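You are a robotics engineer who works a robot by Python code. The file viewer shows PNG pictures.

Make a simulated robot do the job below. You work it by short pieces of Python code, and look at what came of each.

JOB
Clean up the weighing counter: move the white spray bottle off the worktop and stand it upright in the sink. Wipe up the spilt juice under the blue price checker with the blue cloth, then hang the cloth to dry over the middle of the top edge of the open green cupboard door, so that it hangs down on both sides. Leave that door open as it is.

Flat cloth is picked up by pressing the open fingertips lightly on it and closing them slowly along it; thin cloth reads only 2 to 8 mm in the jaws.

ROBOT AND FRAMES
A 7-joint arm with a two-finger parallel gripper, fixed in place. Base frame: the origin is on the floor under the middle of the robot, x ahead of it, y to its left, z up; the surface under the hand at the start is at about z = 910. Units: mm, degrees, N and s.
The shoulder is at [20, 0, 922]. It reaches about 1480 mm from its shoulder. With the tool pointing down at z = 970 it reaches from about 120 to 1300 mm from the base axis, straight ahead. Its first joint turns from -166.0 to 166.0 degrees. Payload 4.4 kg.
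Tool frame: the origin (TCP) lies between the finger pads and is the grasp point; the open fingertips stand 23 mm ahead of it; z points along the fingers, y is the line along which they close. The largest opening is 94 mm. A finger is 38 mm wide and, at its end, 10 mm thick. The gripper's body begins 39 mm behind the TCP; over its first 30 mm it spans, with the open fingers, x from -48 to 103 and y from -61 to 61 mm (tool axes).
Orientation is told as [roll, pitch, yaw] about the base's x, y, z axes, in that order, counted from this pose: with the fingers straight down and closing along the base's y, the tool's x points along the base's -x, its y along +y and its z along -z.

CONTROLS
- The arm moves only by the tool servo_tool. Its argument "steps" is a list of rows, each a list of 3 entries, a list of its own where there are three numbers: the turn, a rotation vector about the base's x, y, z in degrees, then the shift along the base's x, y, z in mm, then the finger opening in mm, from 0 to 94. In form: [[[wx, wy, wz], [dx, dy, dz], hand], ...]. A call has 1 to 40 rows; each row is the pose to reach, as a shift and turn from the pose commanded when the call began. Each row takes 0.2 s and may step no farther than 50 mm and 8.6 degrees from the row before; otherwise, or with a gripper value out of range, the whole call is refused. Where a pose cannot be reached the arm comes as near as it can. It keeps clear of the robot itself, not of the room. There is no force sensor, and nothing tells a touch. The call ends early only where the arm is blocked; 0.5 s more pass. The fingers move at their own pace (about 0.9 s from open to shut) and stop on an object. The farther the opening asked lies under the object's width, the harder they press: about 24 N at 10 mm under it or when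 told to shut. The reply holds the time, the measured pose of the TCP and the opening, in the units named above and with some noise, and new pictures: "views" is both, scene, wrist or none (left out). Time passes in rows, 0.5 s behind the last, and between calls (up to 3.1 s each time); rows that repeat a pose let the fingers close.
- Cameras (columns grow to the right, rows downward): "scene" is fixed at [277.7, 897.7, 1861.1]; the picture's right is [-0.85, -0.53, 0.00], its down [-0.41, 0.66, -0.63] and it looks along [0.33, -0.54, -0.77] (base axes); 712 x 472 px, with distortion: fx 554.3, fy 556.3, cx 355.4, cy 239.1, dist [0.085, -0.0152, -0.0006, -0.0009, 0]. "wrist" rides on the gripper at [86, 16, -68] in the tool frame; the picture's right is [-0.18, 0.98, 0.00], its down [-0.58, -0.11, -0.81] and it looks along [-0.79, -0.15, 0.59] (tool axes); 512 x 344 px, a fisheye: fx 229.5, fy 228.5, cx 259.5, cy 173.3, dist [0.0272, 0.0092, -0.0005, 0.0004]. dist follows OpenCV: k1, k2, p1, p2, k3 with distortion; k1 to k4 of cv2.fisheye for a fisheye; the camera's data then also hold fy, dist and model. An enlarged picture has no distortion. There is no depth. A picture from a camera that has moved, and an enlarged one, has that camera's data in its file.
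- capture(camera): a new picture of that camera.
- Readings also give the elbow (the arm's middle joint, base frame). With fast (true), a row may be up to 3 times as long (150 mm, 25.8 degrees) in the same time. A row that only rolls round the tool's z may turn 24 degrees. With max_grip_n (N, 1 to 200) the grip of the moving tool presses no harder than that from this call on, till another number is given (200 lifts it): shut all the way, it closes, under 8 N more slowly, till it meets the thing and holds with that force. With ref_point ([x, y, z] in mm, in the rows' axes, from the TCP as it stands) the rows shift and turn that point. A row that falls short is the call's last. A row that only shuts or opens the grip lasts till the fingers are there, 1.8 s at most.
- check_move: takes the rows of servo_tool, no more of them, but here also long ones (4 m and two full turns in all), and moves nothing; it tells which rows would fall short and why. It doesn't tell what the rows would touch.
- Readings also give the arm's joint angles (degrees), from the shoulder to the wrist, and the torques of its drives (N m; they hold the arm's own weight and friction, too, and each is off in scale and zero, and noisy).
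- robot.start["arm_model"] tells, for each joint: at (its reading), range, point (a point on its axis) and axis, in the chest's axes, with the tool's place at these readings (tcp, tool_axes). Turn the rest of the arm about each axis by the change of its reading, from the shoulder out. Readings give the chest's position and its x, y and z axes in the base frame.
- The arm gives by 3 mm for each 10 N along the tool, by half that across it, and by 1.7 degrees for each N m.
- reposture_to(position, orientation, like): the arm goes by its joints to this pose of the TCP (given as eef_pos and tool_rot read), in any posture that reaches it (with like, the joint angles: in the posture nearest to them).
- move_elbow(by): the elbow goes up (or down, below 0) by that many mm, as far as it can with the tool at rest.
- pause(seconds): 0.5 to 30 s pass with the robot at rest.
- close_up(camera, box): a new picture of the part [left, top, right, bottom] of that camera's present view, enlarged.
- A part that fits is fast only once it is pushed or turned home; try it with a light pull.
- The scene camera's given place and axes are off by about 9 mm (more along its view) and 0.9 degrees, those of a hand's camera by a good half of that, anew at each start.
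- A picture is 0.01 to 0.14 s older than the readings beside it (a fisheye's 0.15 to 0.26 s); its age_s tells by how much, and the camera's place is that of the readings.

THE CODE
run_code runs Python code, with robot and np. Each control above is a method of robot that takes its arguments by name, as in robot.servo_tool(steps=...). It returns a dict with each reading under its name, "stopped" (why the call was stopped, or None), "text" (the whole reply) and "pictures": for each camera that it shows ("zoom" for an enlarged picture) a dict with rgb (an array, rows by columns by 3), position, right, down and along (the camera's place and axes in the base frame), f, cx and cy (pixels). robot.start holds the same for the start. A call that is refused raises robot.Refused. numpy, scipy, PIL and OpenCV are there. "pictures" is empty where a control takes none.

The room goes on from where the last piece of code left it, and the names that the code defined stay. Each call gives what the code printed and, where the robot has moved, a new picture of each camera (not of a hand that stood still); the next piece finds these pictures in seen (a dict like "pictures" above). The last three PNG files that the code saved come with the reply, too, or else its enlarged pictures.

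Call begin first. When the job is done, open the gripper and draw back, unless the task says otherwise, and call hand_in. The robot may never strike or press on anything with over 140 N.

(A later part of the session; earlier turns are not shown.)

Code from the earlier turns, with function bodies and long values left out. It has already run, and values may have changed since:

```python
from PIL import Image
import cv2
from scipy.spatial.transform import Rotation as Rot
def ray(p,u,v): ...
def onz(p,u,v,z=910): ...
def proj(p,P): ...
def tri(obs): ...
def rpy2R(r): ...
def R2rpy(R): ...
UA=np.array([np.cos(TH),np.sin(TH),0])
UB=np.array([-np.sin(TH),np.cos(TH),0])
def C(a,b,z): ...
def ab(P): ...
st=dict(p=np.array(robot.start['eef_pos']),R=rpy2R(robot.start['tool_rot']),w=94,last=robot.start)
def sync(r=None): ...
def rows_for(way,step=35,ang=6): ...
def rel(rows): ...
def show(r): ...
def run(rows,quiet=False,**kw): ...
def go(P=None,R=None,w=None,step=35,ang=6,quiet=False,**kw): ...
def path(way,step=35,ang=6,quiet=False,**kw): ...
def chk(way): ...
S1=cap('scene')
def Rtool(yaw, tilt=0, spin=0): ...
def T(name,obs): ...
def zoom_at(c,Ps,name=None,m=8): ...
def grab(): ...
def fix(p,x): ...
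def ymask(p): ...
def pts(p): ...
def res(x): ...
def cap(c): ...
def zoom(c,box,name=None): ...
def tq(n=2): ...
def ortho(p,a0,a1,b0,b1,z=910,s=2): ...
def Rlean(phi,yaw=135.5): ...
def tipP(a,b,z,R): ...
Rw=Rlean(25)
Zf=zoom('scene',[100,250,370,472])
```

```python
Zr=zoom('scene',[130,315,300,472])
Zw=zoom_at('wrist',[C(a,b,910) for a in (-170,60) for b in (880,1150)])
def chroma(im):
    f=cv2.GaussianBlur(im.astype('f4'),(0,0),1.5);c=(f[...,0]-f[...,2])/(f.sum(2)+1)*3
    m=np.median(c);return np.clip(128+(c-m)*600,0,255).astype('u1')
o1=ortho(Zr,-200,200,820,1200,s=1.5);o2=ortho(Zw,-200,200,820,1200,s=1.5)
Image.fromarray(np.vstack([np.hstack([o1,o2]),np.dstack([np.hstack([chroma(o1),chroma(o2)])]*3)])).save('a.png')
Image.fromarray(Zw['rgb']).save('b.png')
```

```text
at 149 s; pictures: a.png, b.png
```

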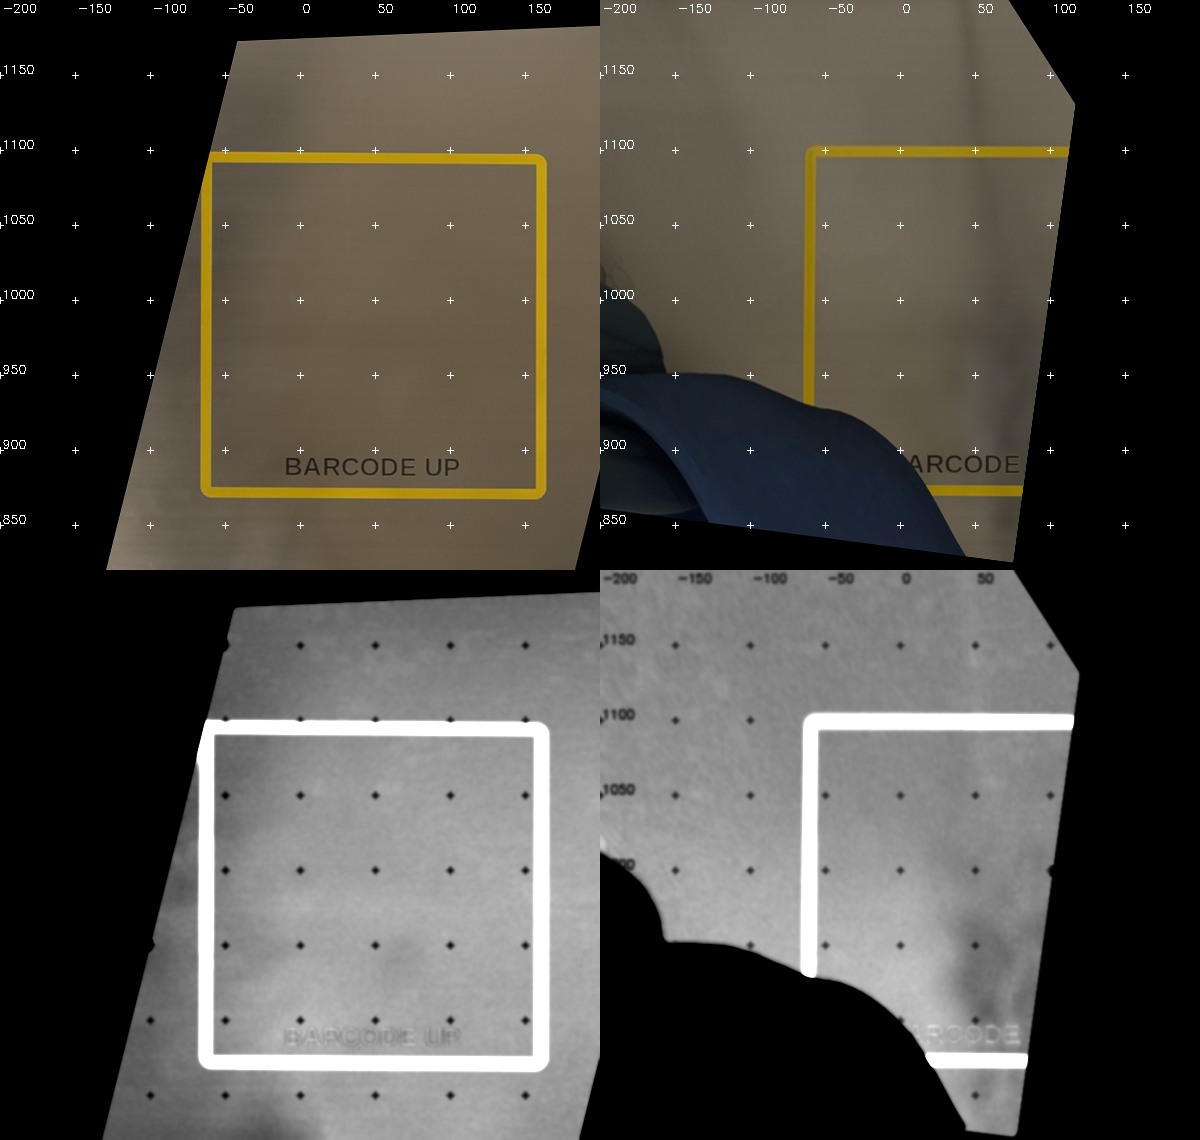

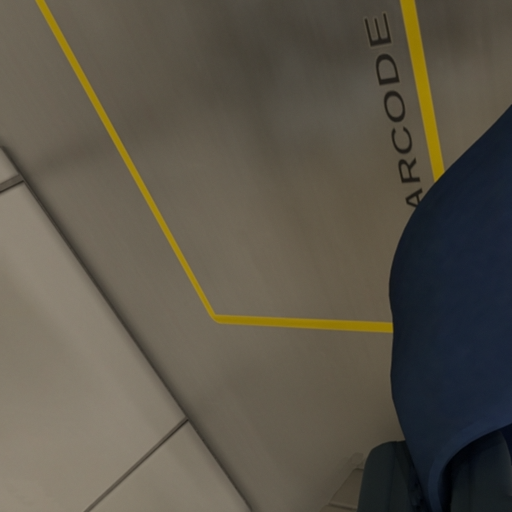

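```python
def Rdoor(phi,yaw=45.5): return Rot.from_rotvec(UB*phi,degrees=True).as_matrix()@Rtool(yaw)
print(ab(Rdoor(40)[:,2]*100))
chk([(tipP(20,700,1150,Rdoor(0)),Rdoor(0),None),(tipP(200,400,1120,Rdoor(30)),Rdoor(30),None),(tipP(340,355,990,Rdoor(50)),Rdoor(50),None),(tipP(430,355,890,Rdoor(70)),Rdoor(70),None),(tipP(530,355,890,Rdoor(70)),Rdoor(70),None)])
path([(tipP(20,720,1150,Rlean(0)),Rlean(0),None),(tipP(20,680,1170,Rdoor(0)),Rdoor(0),None)],step=15,ang=4)
robot.pause(seconds=1)
Zw=zoom_at('wrist',[C(a,b,910) for a in (-190,60) for b in (800,1150)],'a.png')
zoom('scene',[260,180,530,420],'b.png');
```

```text
[-64.3  -0.  -76.6]
every row is in reach
t 155.3 pos [491.0, 470.9, 1193.7] ab [  20.1  680.  1193.7] rot [0.0, 0.1, 45.6] w 6.5 q [-45.1, -5.9, 16.7, 103.4, 0.0, 65.8, -0.4] tq [0.19, -31.18, -36.24, -24.68, 0.18, 0.51, 0.06] elb [71.8, 53.4, 1584.9]
at 157 s; pictures: scene, wrist, a.png, b.png
```

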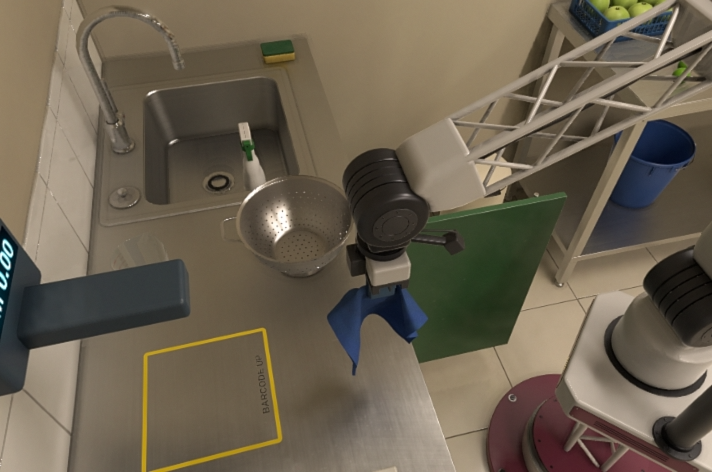

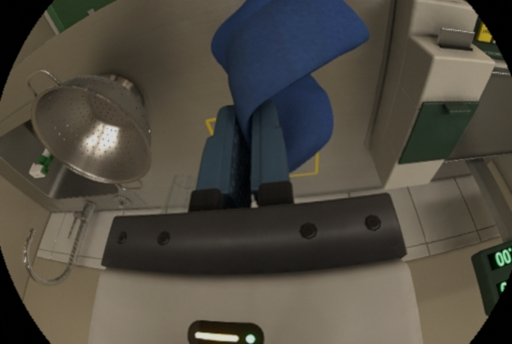

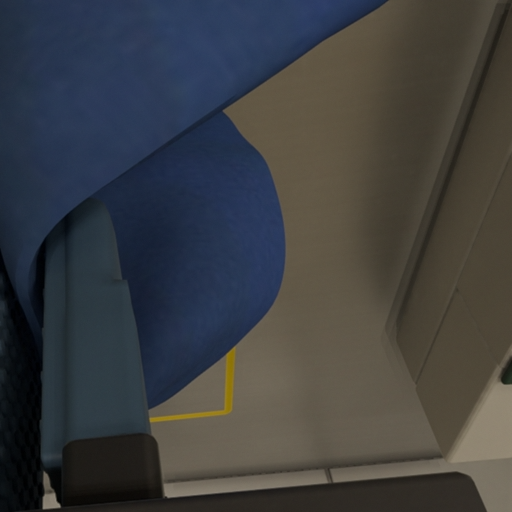

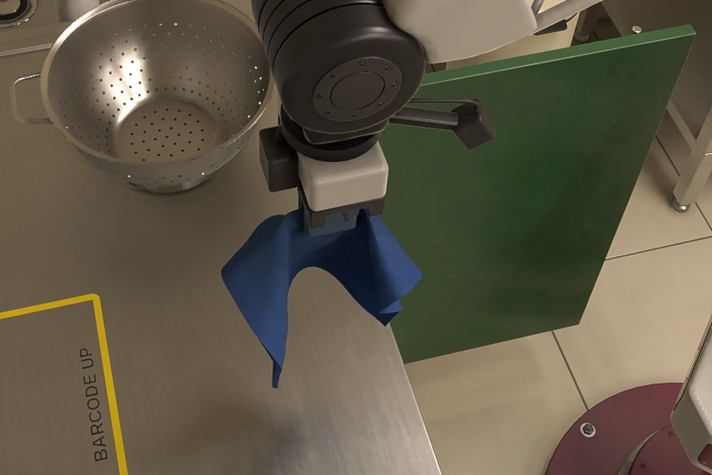

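```python
go(tipP(20,680,1170,Rdoor(45)),Rdoor(45),step=15,ang=4)
robot.pause(seconds=1)
zoom('scene',[260,160,530,420],'a.png');
go(tipP(20,680,1170,Rdoor(75)),Rdoor(75),step=15,ang=4)
robot.pause(seconds=1)
zoom('scene',[260,160,530,420],'b.png');
```

```text
t 159.8 pos [502.1, 460.3, 1186.7] ab [  35.5  680.2 1186.7] rot [45.3, 0.0, 45.3] w 6.5 q [-33.1, -3.8, 19.1, 104.0, 45.3, 77.9, -29.2] tq [2.06, -37.16, -37.34, -25.27, 0.75, 0.68, 0.25] elb [112.2, 62.9, 1572.7]  
t 163.4 pos [505.6, 453.5, 1176.0] ab [  42.8  677.8 1176. ] rot [75.0, -0.1, 45.4] w 6.5 q [-28.8, -0.6, 22.1, 105.4, 68.0, 93.8, -39.8] tq [1.66, -38.11, -38.43, -21.88, 1.01, 1.01, 0.35] elb [167.1, 82.5, 1559.6]
at 164 s; pictures: scene, wrist, a.png, b.png
```

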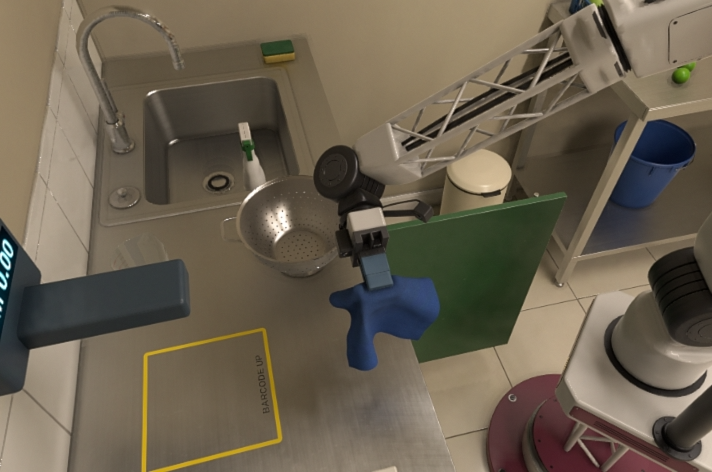

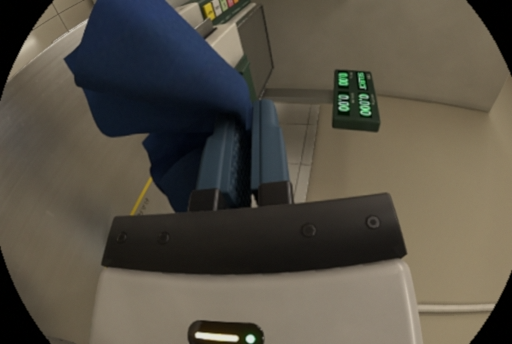

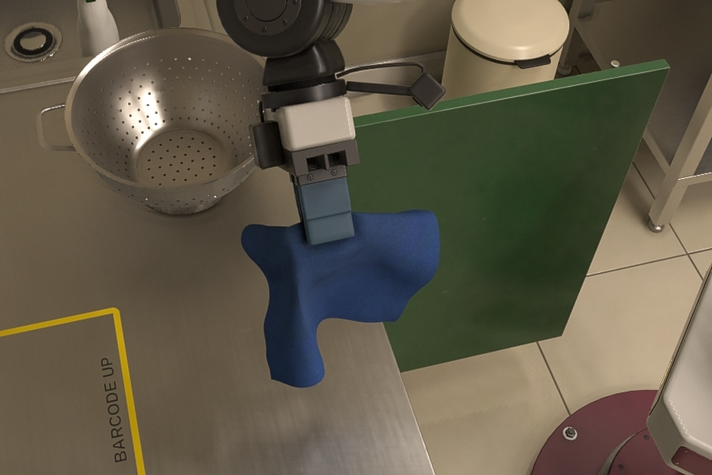

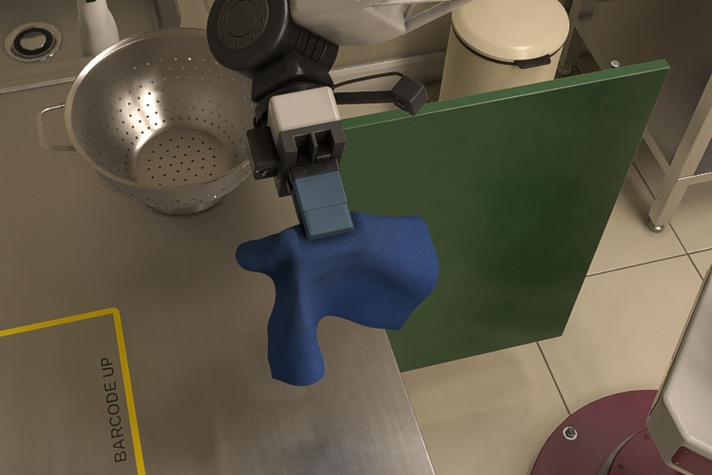

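```python
Rd=Rdoor(60)
path([(tipP(20,600,1170,Rd),Rd,None),(tipP(150,400,1150,Rd),Rd,None),(tipP(300,355,1080,Rd),Rd,None)],step=16,ang=4)
robot.pause(seconds=1)
zoom('scene',[380,100,620,340],'a.png');zoom('wrist',[0,0,300,260],'b.png');
```

```text
t 171.4 pos [476.2, 28.8, 1090.4] ab [ 319.5  354.3 1090.4] rot [60.4, 0.1, 45.5] w 6.5 q [7.9, -9.4, 24.8, 117.7, 31.7, 99.8, -63.7] tq [0.92, -28.13, -34.39, -20.98, 0.66, 1.54, 0.25] elb [100.4, -13.7, 1569.0]
at 173 s; pictures: scene, wrist, a.png, b.png
```

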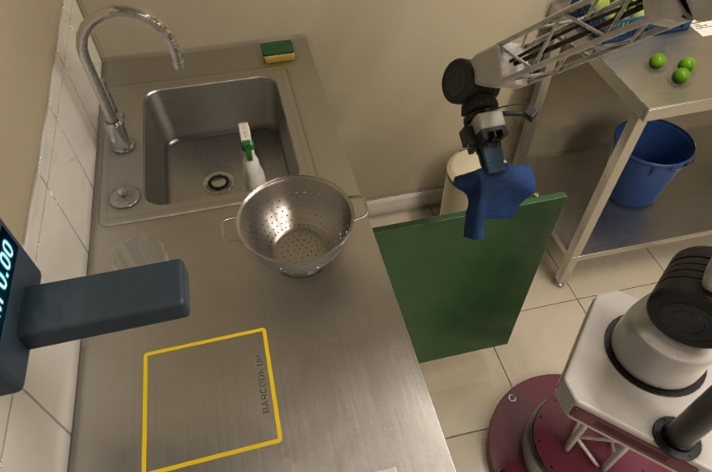

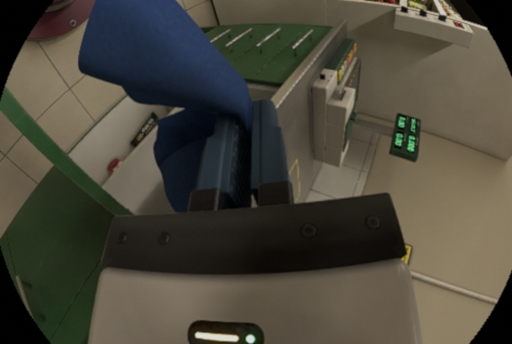

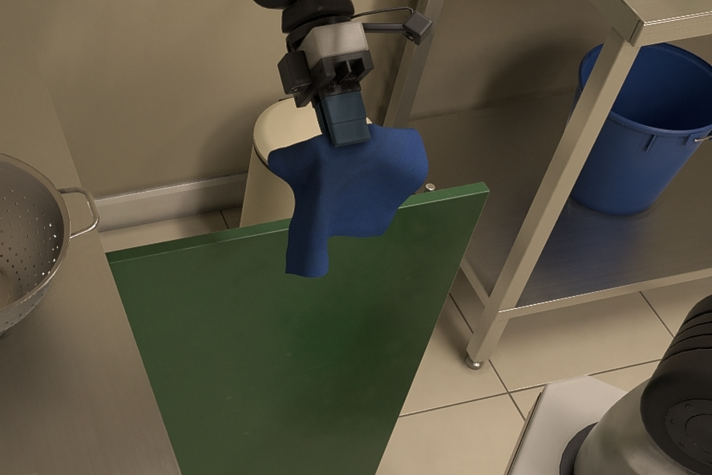

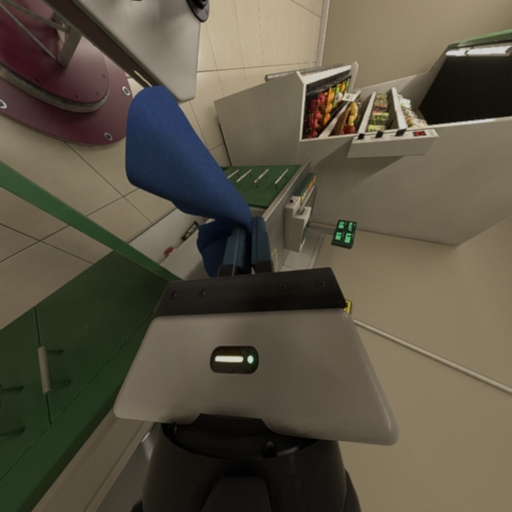

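```python
go(tipP(315,355,975,Rd),step=12)
robot.pause(seconds=0.5)
zoom('scene',[400,140,580,300],'a.png')
go(tipP(400,355,970,Rd),step=8)
robot.pause(seconds=0.5)
zoom('scene',[400,120,580,280],'b.png');zoom('wrist',[60,0,280,220],'c.png');
```

```text
t 177.8 pos [487.1, 16.9, 986.2] ab [335.6 353.5 986.2] rot [60.1, 0.1, 45.6] w 6.5 q [8.9, -3.9, 29.8, 117.0, 30.3, 91.6, -69.2] tq [0.71, -32.76, -34.97, -18.03, 0.3, 1.36, 0.43] elb [185.7, -26.4, 1544.5]  
t 181.2 pos [548.2, -42.3, 982.2] ab [420.7 354.1 982.2] rot [60.1, 0.2, 45.5] w 6.4 q [13.1, 1.8, 29.0, 110.4, 26.8, 94.3, -70.7] tq [0.6, -38.74, -37.83, -16.28, 0.38, 1.3, 0.39] elb [240.9, -48.6, 1526.7]
at 182 s; pictures: scene, wrist, a.png, b.png, c.png
```

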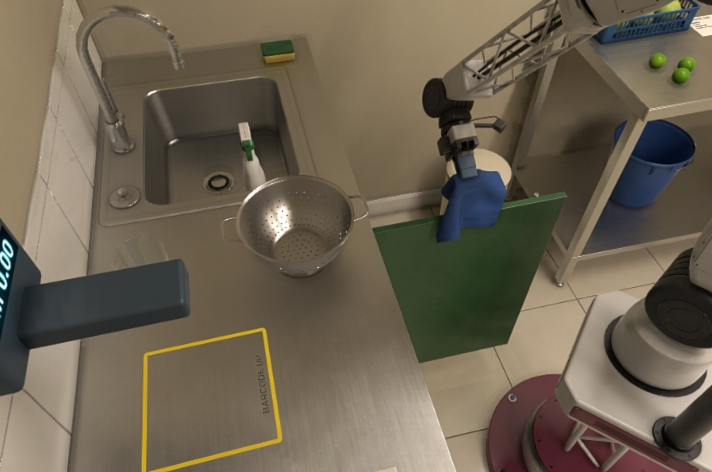

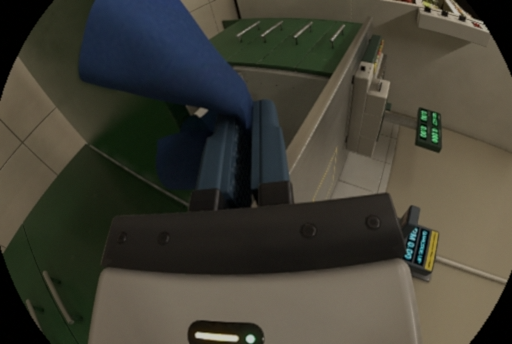

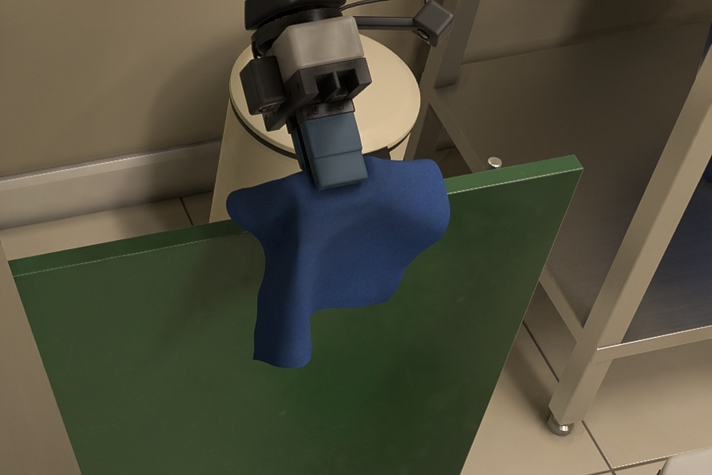

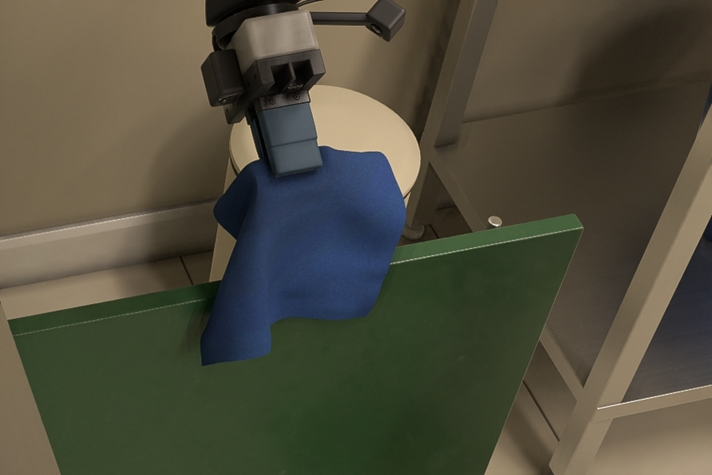

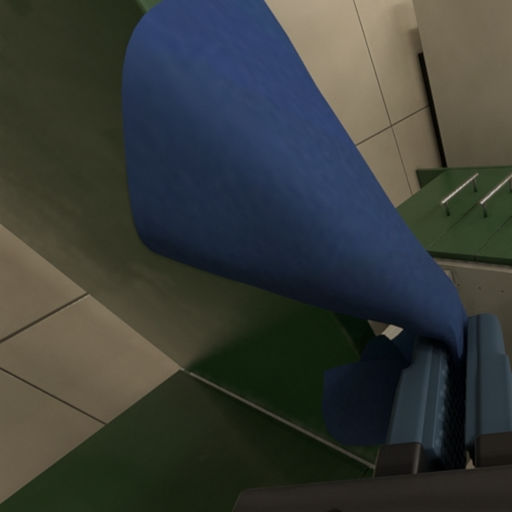

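```python
go(tipP(408,355,940,Rd),step=5)
robot.pause(seconds=0.5)
zoom('scene',[400,130,580,290],'a.png')
go(tipP(412,355,912,Rd),step=5)
robot.pause(seconds=0.5)
zoom('scene',[400,130,580,290],'b.png');zoom('wrist',[60,0,300,220],'c.png');
```

```text
t 184.1 pos [552.7, -48.0, 952.4] ab [427.9 353.2 952.4] rot [60.2, 0.2, 45.5] w 6.4 q [13.5, 3.7, 30.2, 109.7, 26.4, 92.3, -72.0] tq [1.5, -40.09, -38.09, -17.42, 0.22, 1.41, 0.24] elb [265.8, -58.4, 1513.1]  
t 186.7 pos [556.1, -49.1, 923.8] ab [431.1 354.8 923.8] rot [60.0, 0.2, 45.5] w 6.4 q [13.7, 5.4, 31.4, 109.1, 26.2, 90.3, -73.1] tq [0.5, -40.71, -38.23, -15.78, 0.39, 1.18, 0.25] elb [283.9, -63.7, 1500.2]
at 187 s; pictures: scene, wrist, a.png, b.png, c.png
```

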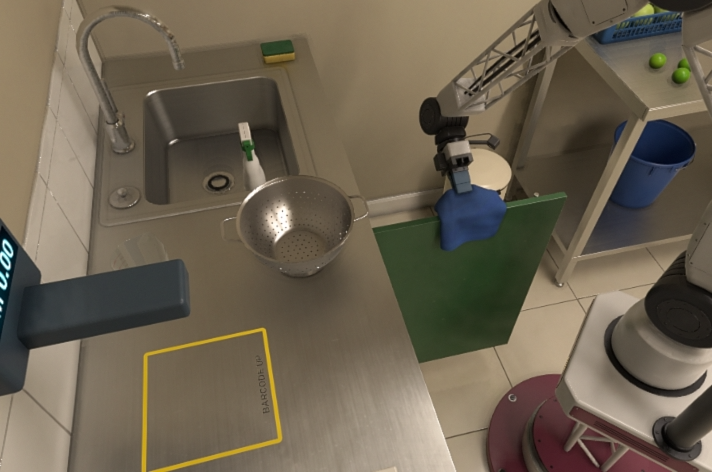

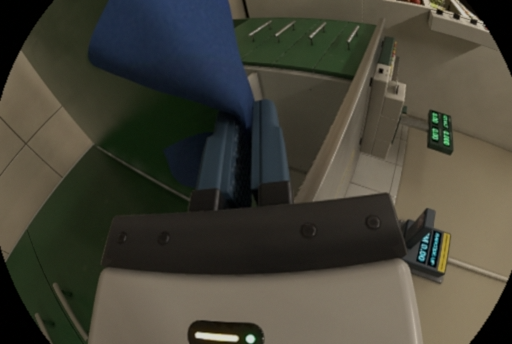

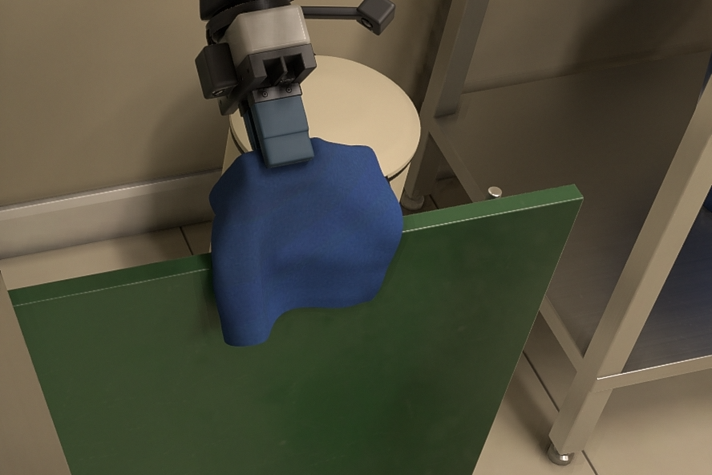

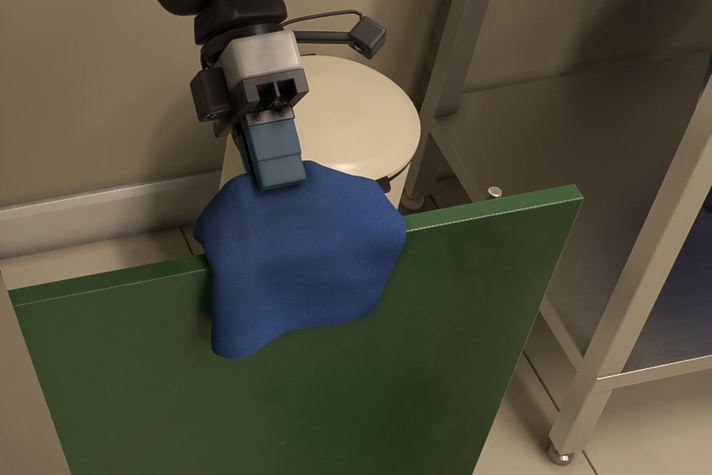

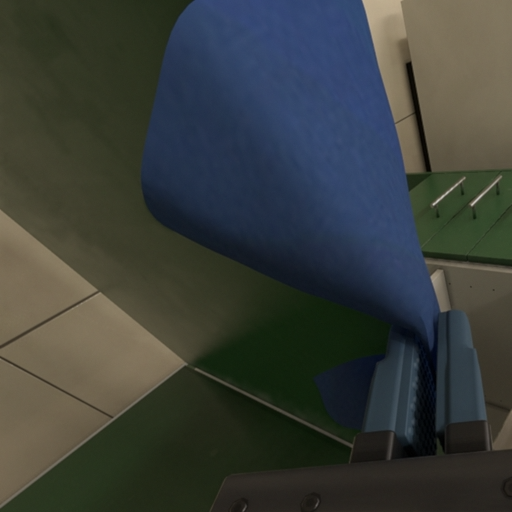

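```python
def ona(p,u,v,a):
    d=ray(p,u,v);o=p['position'];return o+d*(a-o@UA)/(d@UA)
Zh=zoom('scene',[410,160,540,270],'a.png')
Zk=zoom('scene',[400,130,580,290])
for uv in [(213,352),(240,358),(295,328),(365,315),(380,300)]: print(ab(ona(Zk,*uv,362)),ab(ona(Zk,*uv,345)))
for uv in [(208,262),(404,222),(579,190),(10,297)]: print(ab(onz(Zk,*uv,886)))
```

```text
[362.  412.  782.6] [345.  421.  805.7]
[362.  385.7 766.6] [345.  395.2 790. ]
[362.  340.2 793.5] [345.  350.7 816.3]
[362.  276.5 792.4] [345.  288.3 815.2]
[362.  266.3 809.1] [345.  278.3 831.6]
[374.3 424.9 886. ]
[377.5 254.8 886. ]
[376.5  98.6 886. ]
[376.7 588.2 886. ]
at 187 s; pictures: a.png
```

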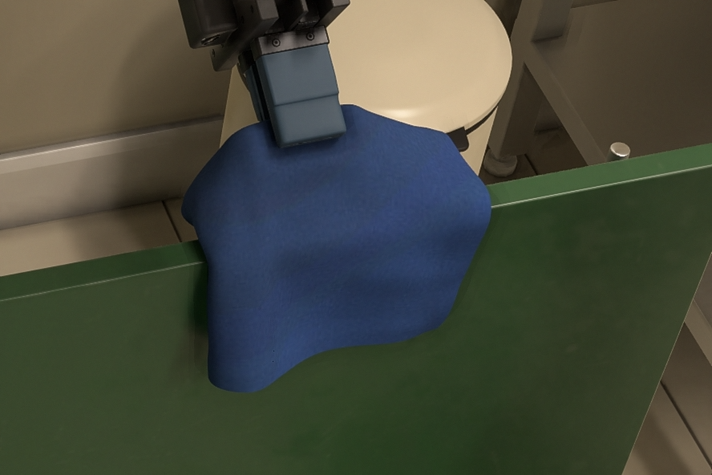

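```python
go(tipP(414,359,886,Rd),step=5)
robot.pause(seconds=0.5)
zoom('scene',[410,160,540,270],'a.png')
run([(st['p'],st['R'],w) for w in (10,16,24,34,46)])
robot.pause(seconds=1)
zoom('scene',[410,160,540,270],'b.png');zoom('wrist',[60,0,300,220],'c.png');
```

```text
t 188.8 pos [560.4, -48.1, 898.3] ab [433.4 358.5 898.3] rot [60.1, 0.2, 45.4] w 6.4 q [13.5, 7.1, 32.3, 108.3, 26.4, 88.6, -73.9] tq [1.39, -44.44, -37.95, -15.2, 0.31, 1.35, 0.43] elb [306.6, -67.3, 1486.6]  
t 191.4 pos [560.4, -48.1, 898.5] ab [433.4 358.5 898.5] rot [60.2, 0.2, 45.5] w 45.5 q [13.5, 7.1, 32.3, 108.3, 26.4, 88.6, -73.9] tq [1.63, -42.17, -38.46, -15.11, 0.26, 1.42, 0.29] elb [306.6, -67.3, 1486.6]
at 193 s; pictures: scene, wrist, a.png, b.png, c.png
```

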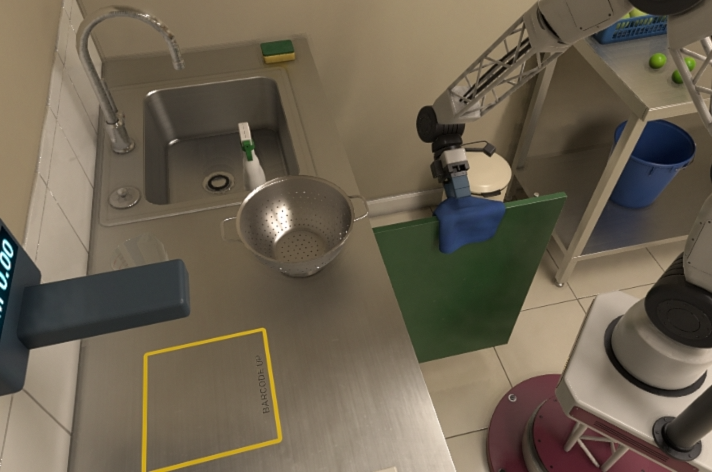

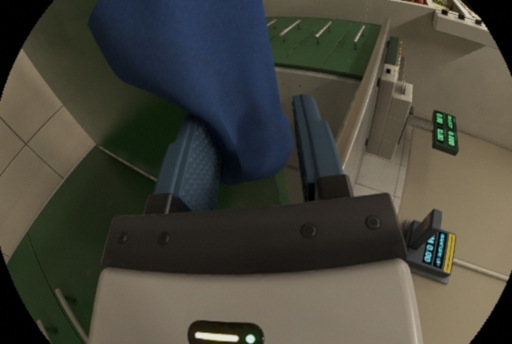

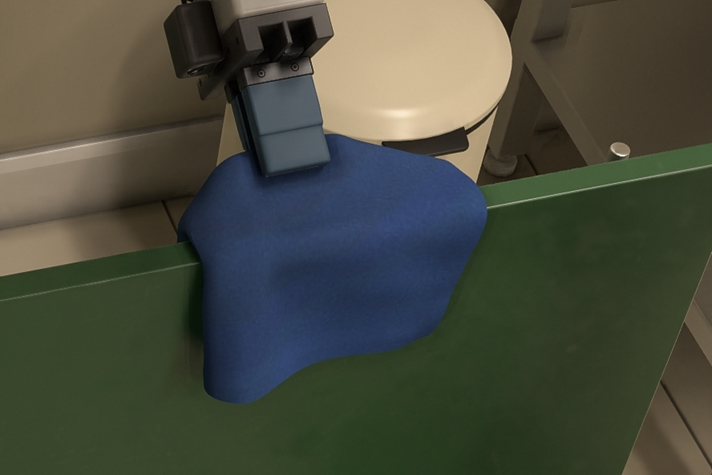

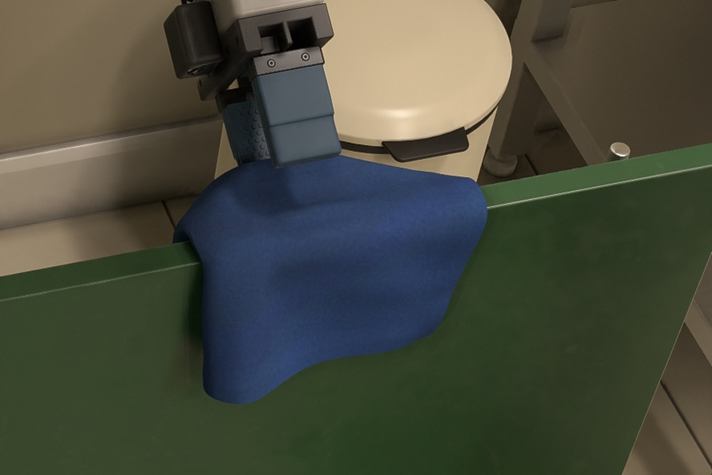

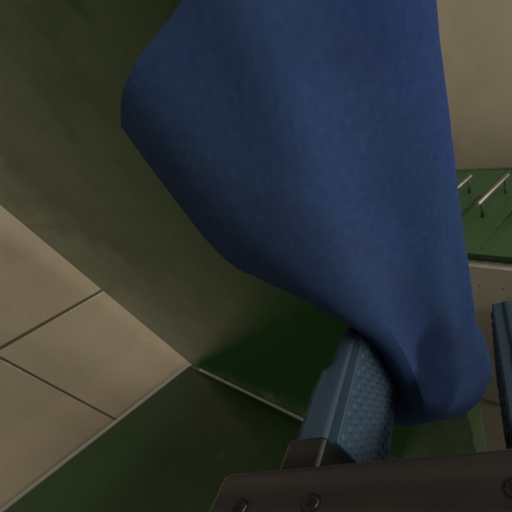

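```python
path([(tipP(425,359,878,Rd),None,70),(tipP(470,359,870,Rd),None,80),(tipP(520,359,890,Rd),None,94)],step=6)
robot.pause(seconds=1)
zoom('scene',[410,160,540,270],'a.png');zoom_at('wrist',[C(376,b,z) for b in (230,470) for z in (750,900)],'b.png');
```

```text
t 196.9 pos [635.4, -124.3, 901.9] ab [540.3 356.7 901.9] rot [60.2, 0.1, 45.5] w 93.8 q [17.7, 13.8, 30.0, 99.6, 23.0, 93.6, -74.2] tq [0.69, -48.91, -40.85, -16.72, 0.07, 1.38, 0.21] elb [348.8, -105.1, 1458.8]
at 198 s; pictures: scene, wrist, a.png, b.png
```

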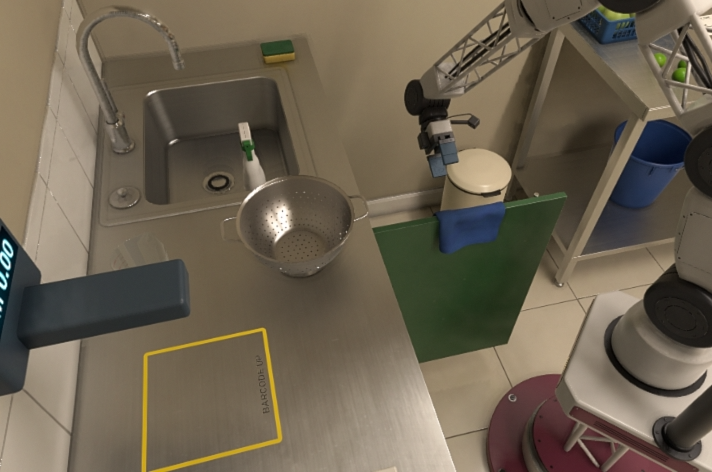

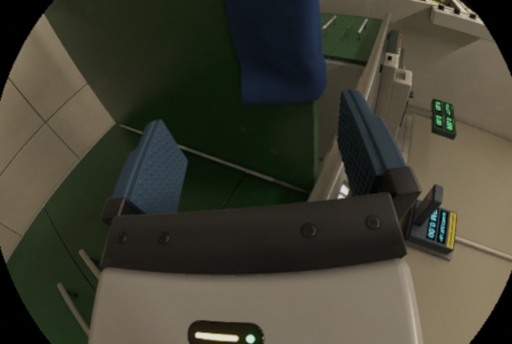

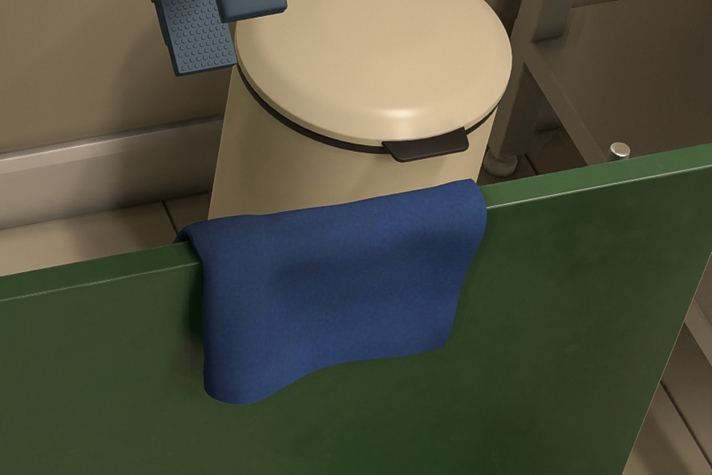

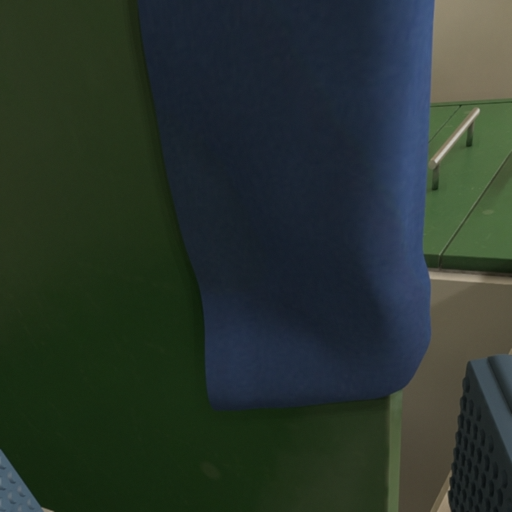

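```python
Wh=cap('wrist')
for uv in [(243,103),(232,30),(318,100)]: print('far',ab(ona(Wh,*uv,390)))
path([(tipP(530,359,1100,Rd),None,None),(C(400,400,1220),Rtool(45.5),None),(C(20,760,1230),Rtool(45.5,-15),None)],step=30)
robot.pause(seconds=1)
Zw=zoom_at('wrist',[C(a,b,910) for a in (-190,170) for b in (780,1200)],'a.png')
o=ortho(Zw,-200,200,780,1210,s=1.5)
Image.fromarray(np.hstack([o,np.dstack([chroma(o)]*3)])).save('b.png')
```

```text
far [390.  457.  770.4]
far [390.  347.4 785.7]
far [390.  428.7 881.4]
t 205.6 pos [544.5, 527.0, 1230.4] ab [  19.   757.5 1230.4] rot [-0.1, 15.2, 45.2] w 93.8 q [-45.1, 3.1, 17.6, 88.3, -0.1, 86.2, -0.1] tq [0.99, -42.9, -40.12, -25.49, -0.05, 0.81, 0.25] elb [147.5, 127.5, 1559.4]
at 207 s; pictures: scene, wrist, a.png, b.png
```

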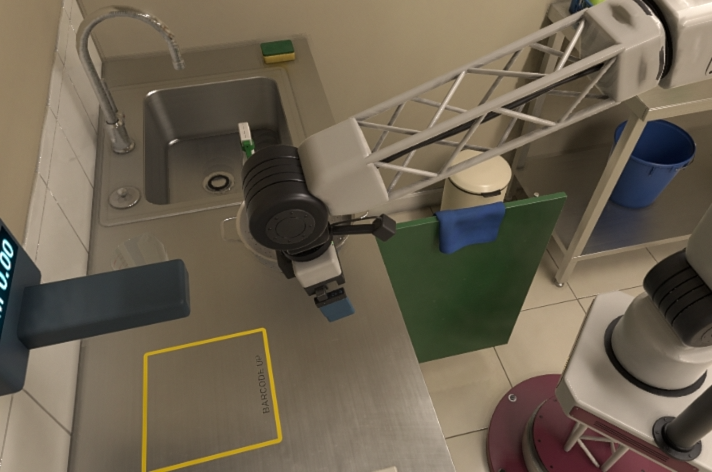

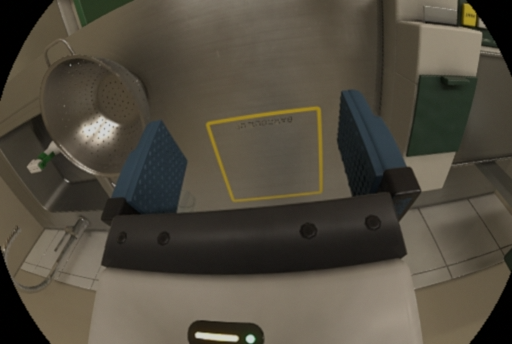

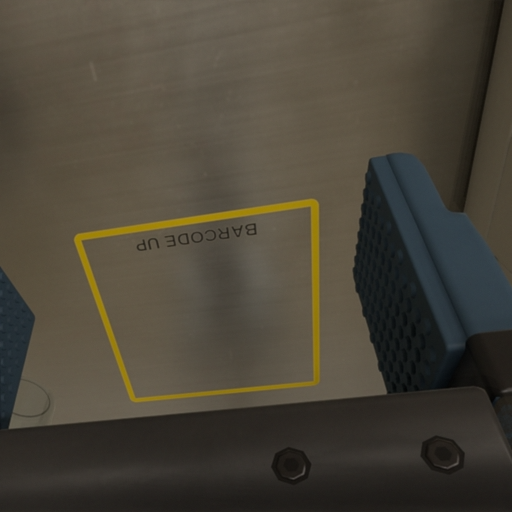

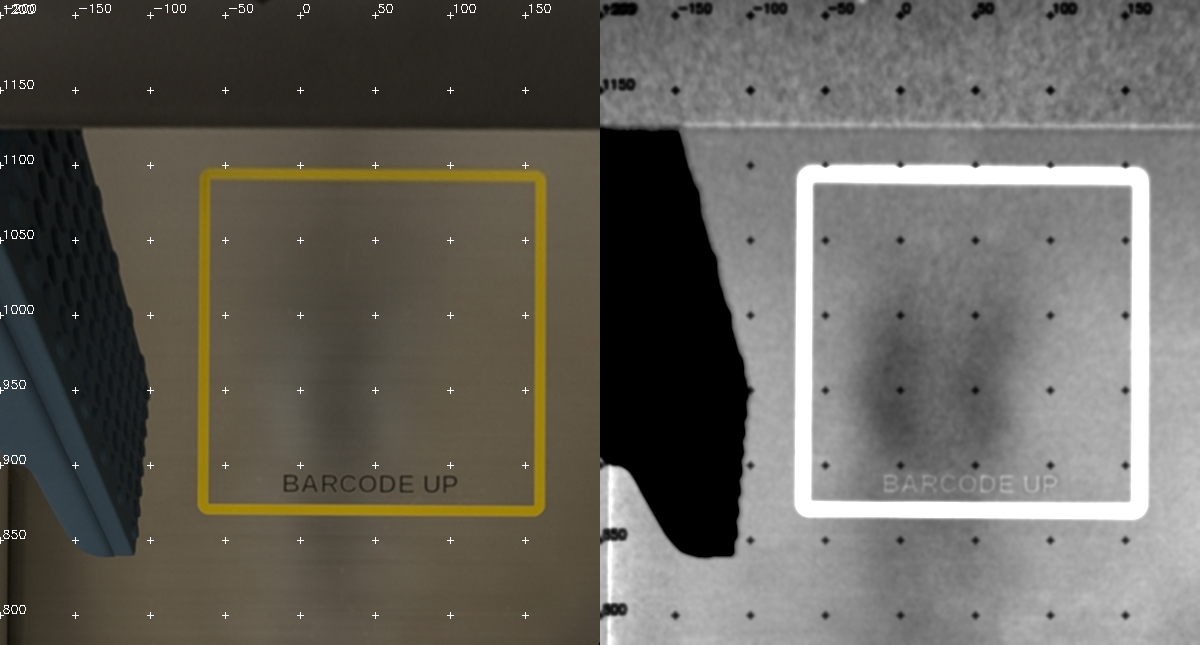

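```python
go(C(330,600,1380),Rtool(20),94)
robot.pause(seconds=10)
Sf=cap('scene')
Image.fromarray(np.hstack([Sf['rgb'],np.clip(np.abs(Sf['rgb'].astype(int)-S1['rgb'])*4,0,255).astype('u1')])).save('a.png')
zoom('scene',[360,150,590,310],'b.png');zoom('scene',[90,70,330,290],'c.png');
```

```text
t 209.4 pos [655.6, 195.8, 1380.0] ab [ 330.4  599.2 1380. ] rot [0.3, 0.1, 19.8] w 93.8 q [-17.1, -7.9, 14.4, 90.8, 0.3, 82.8, -2.8] tq [0.25, -29.57, -35.32, -25.95, -0.13, 0.35, 0.22] elb [57.8, 10.3, 1587.4]
at 219 s; pictures: scene, wrist, a.png, b.png, c.png
```

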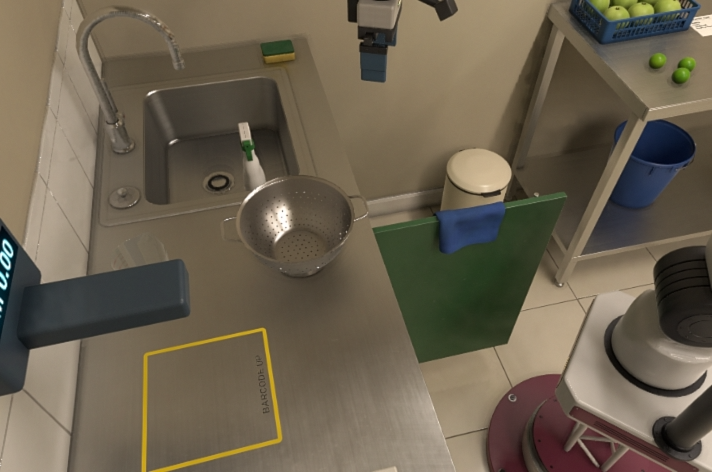

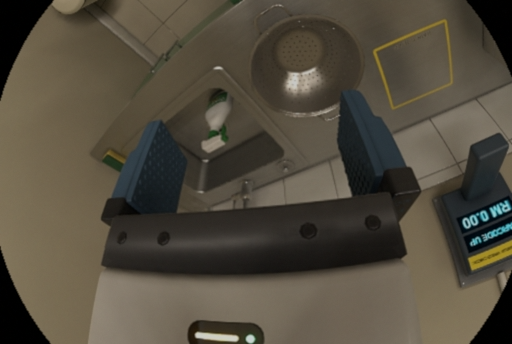

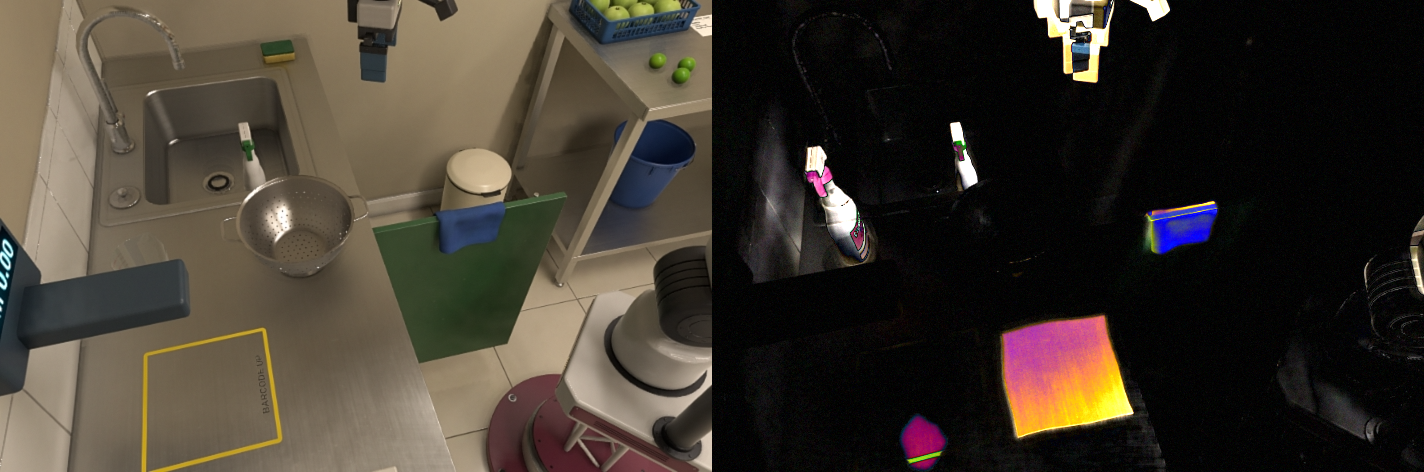

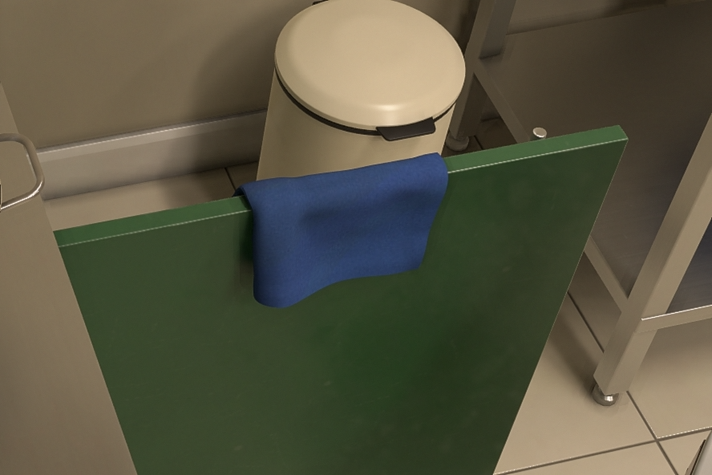

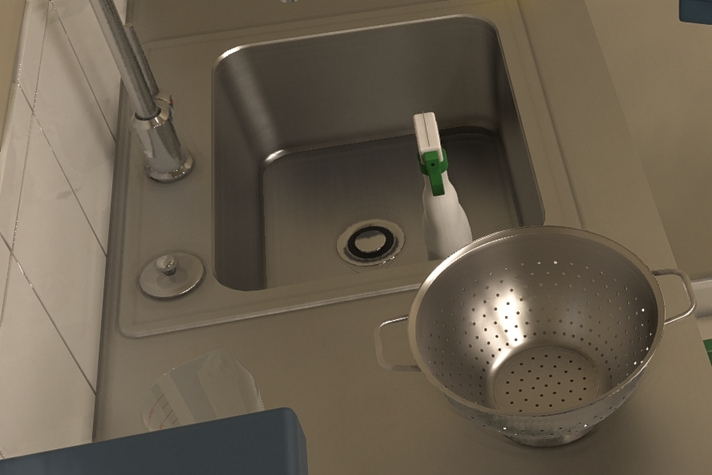

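Request:
hand_in()

```text
Handed in.
```

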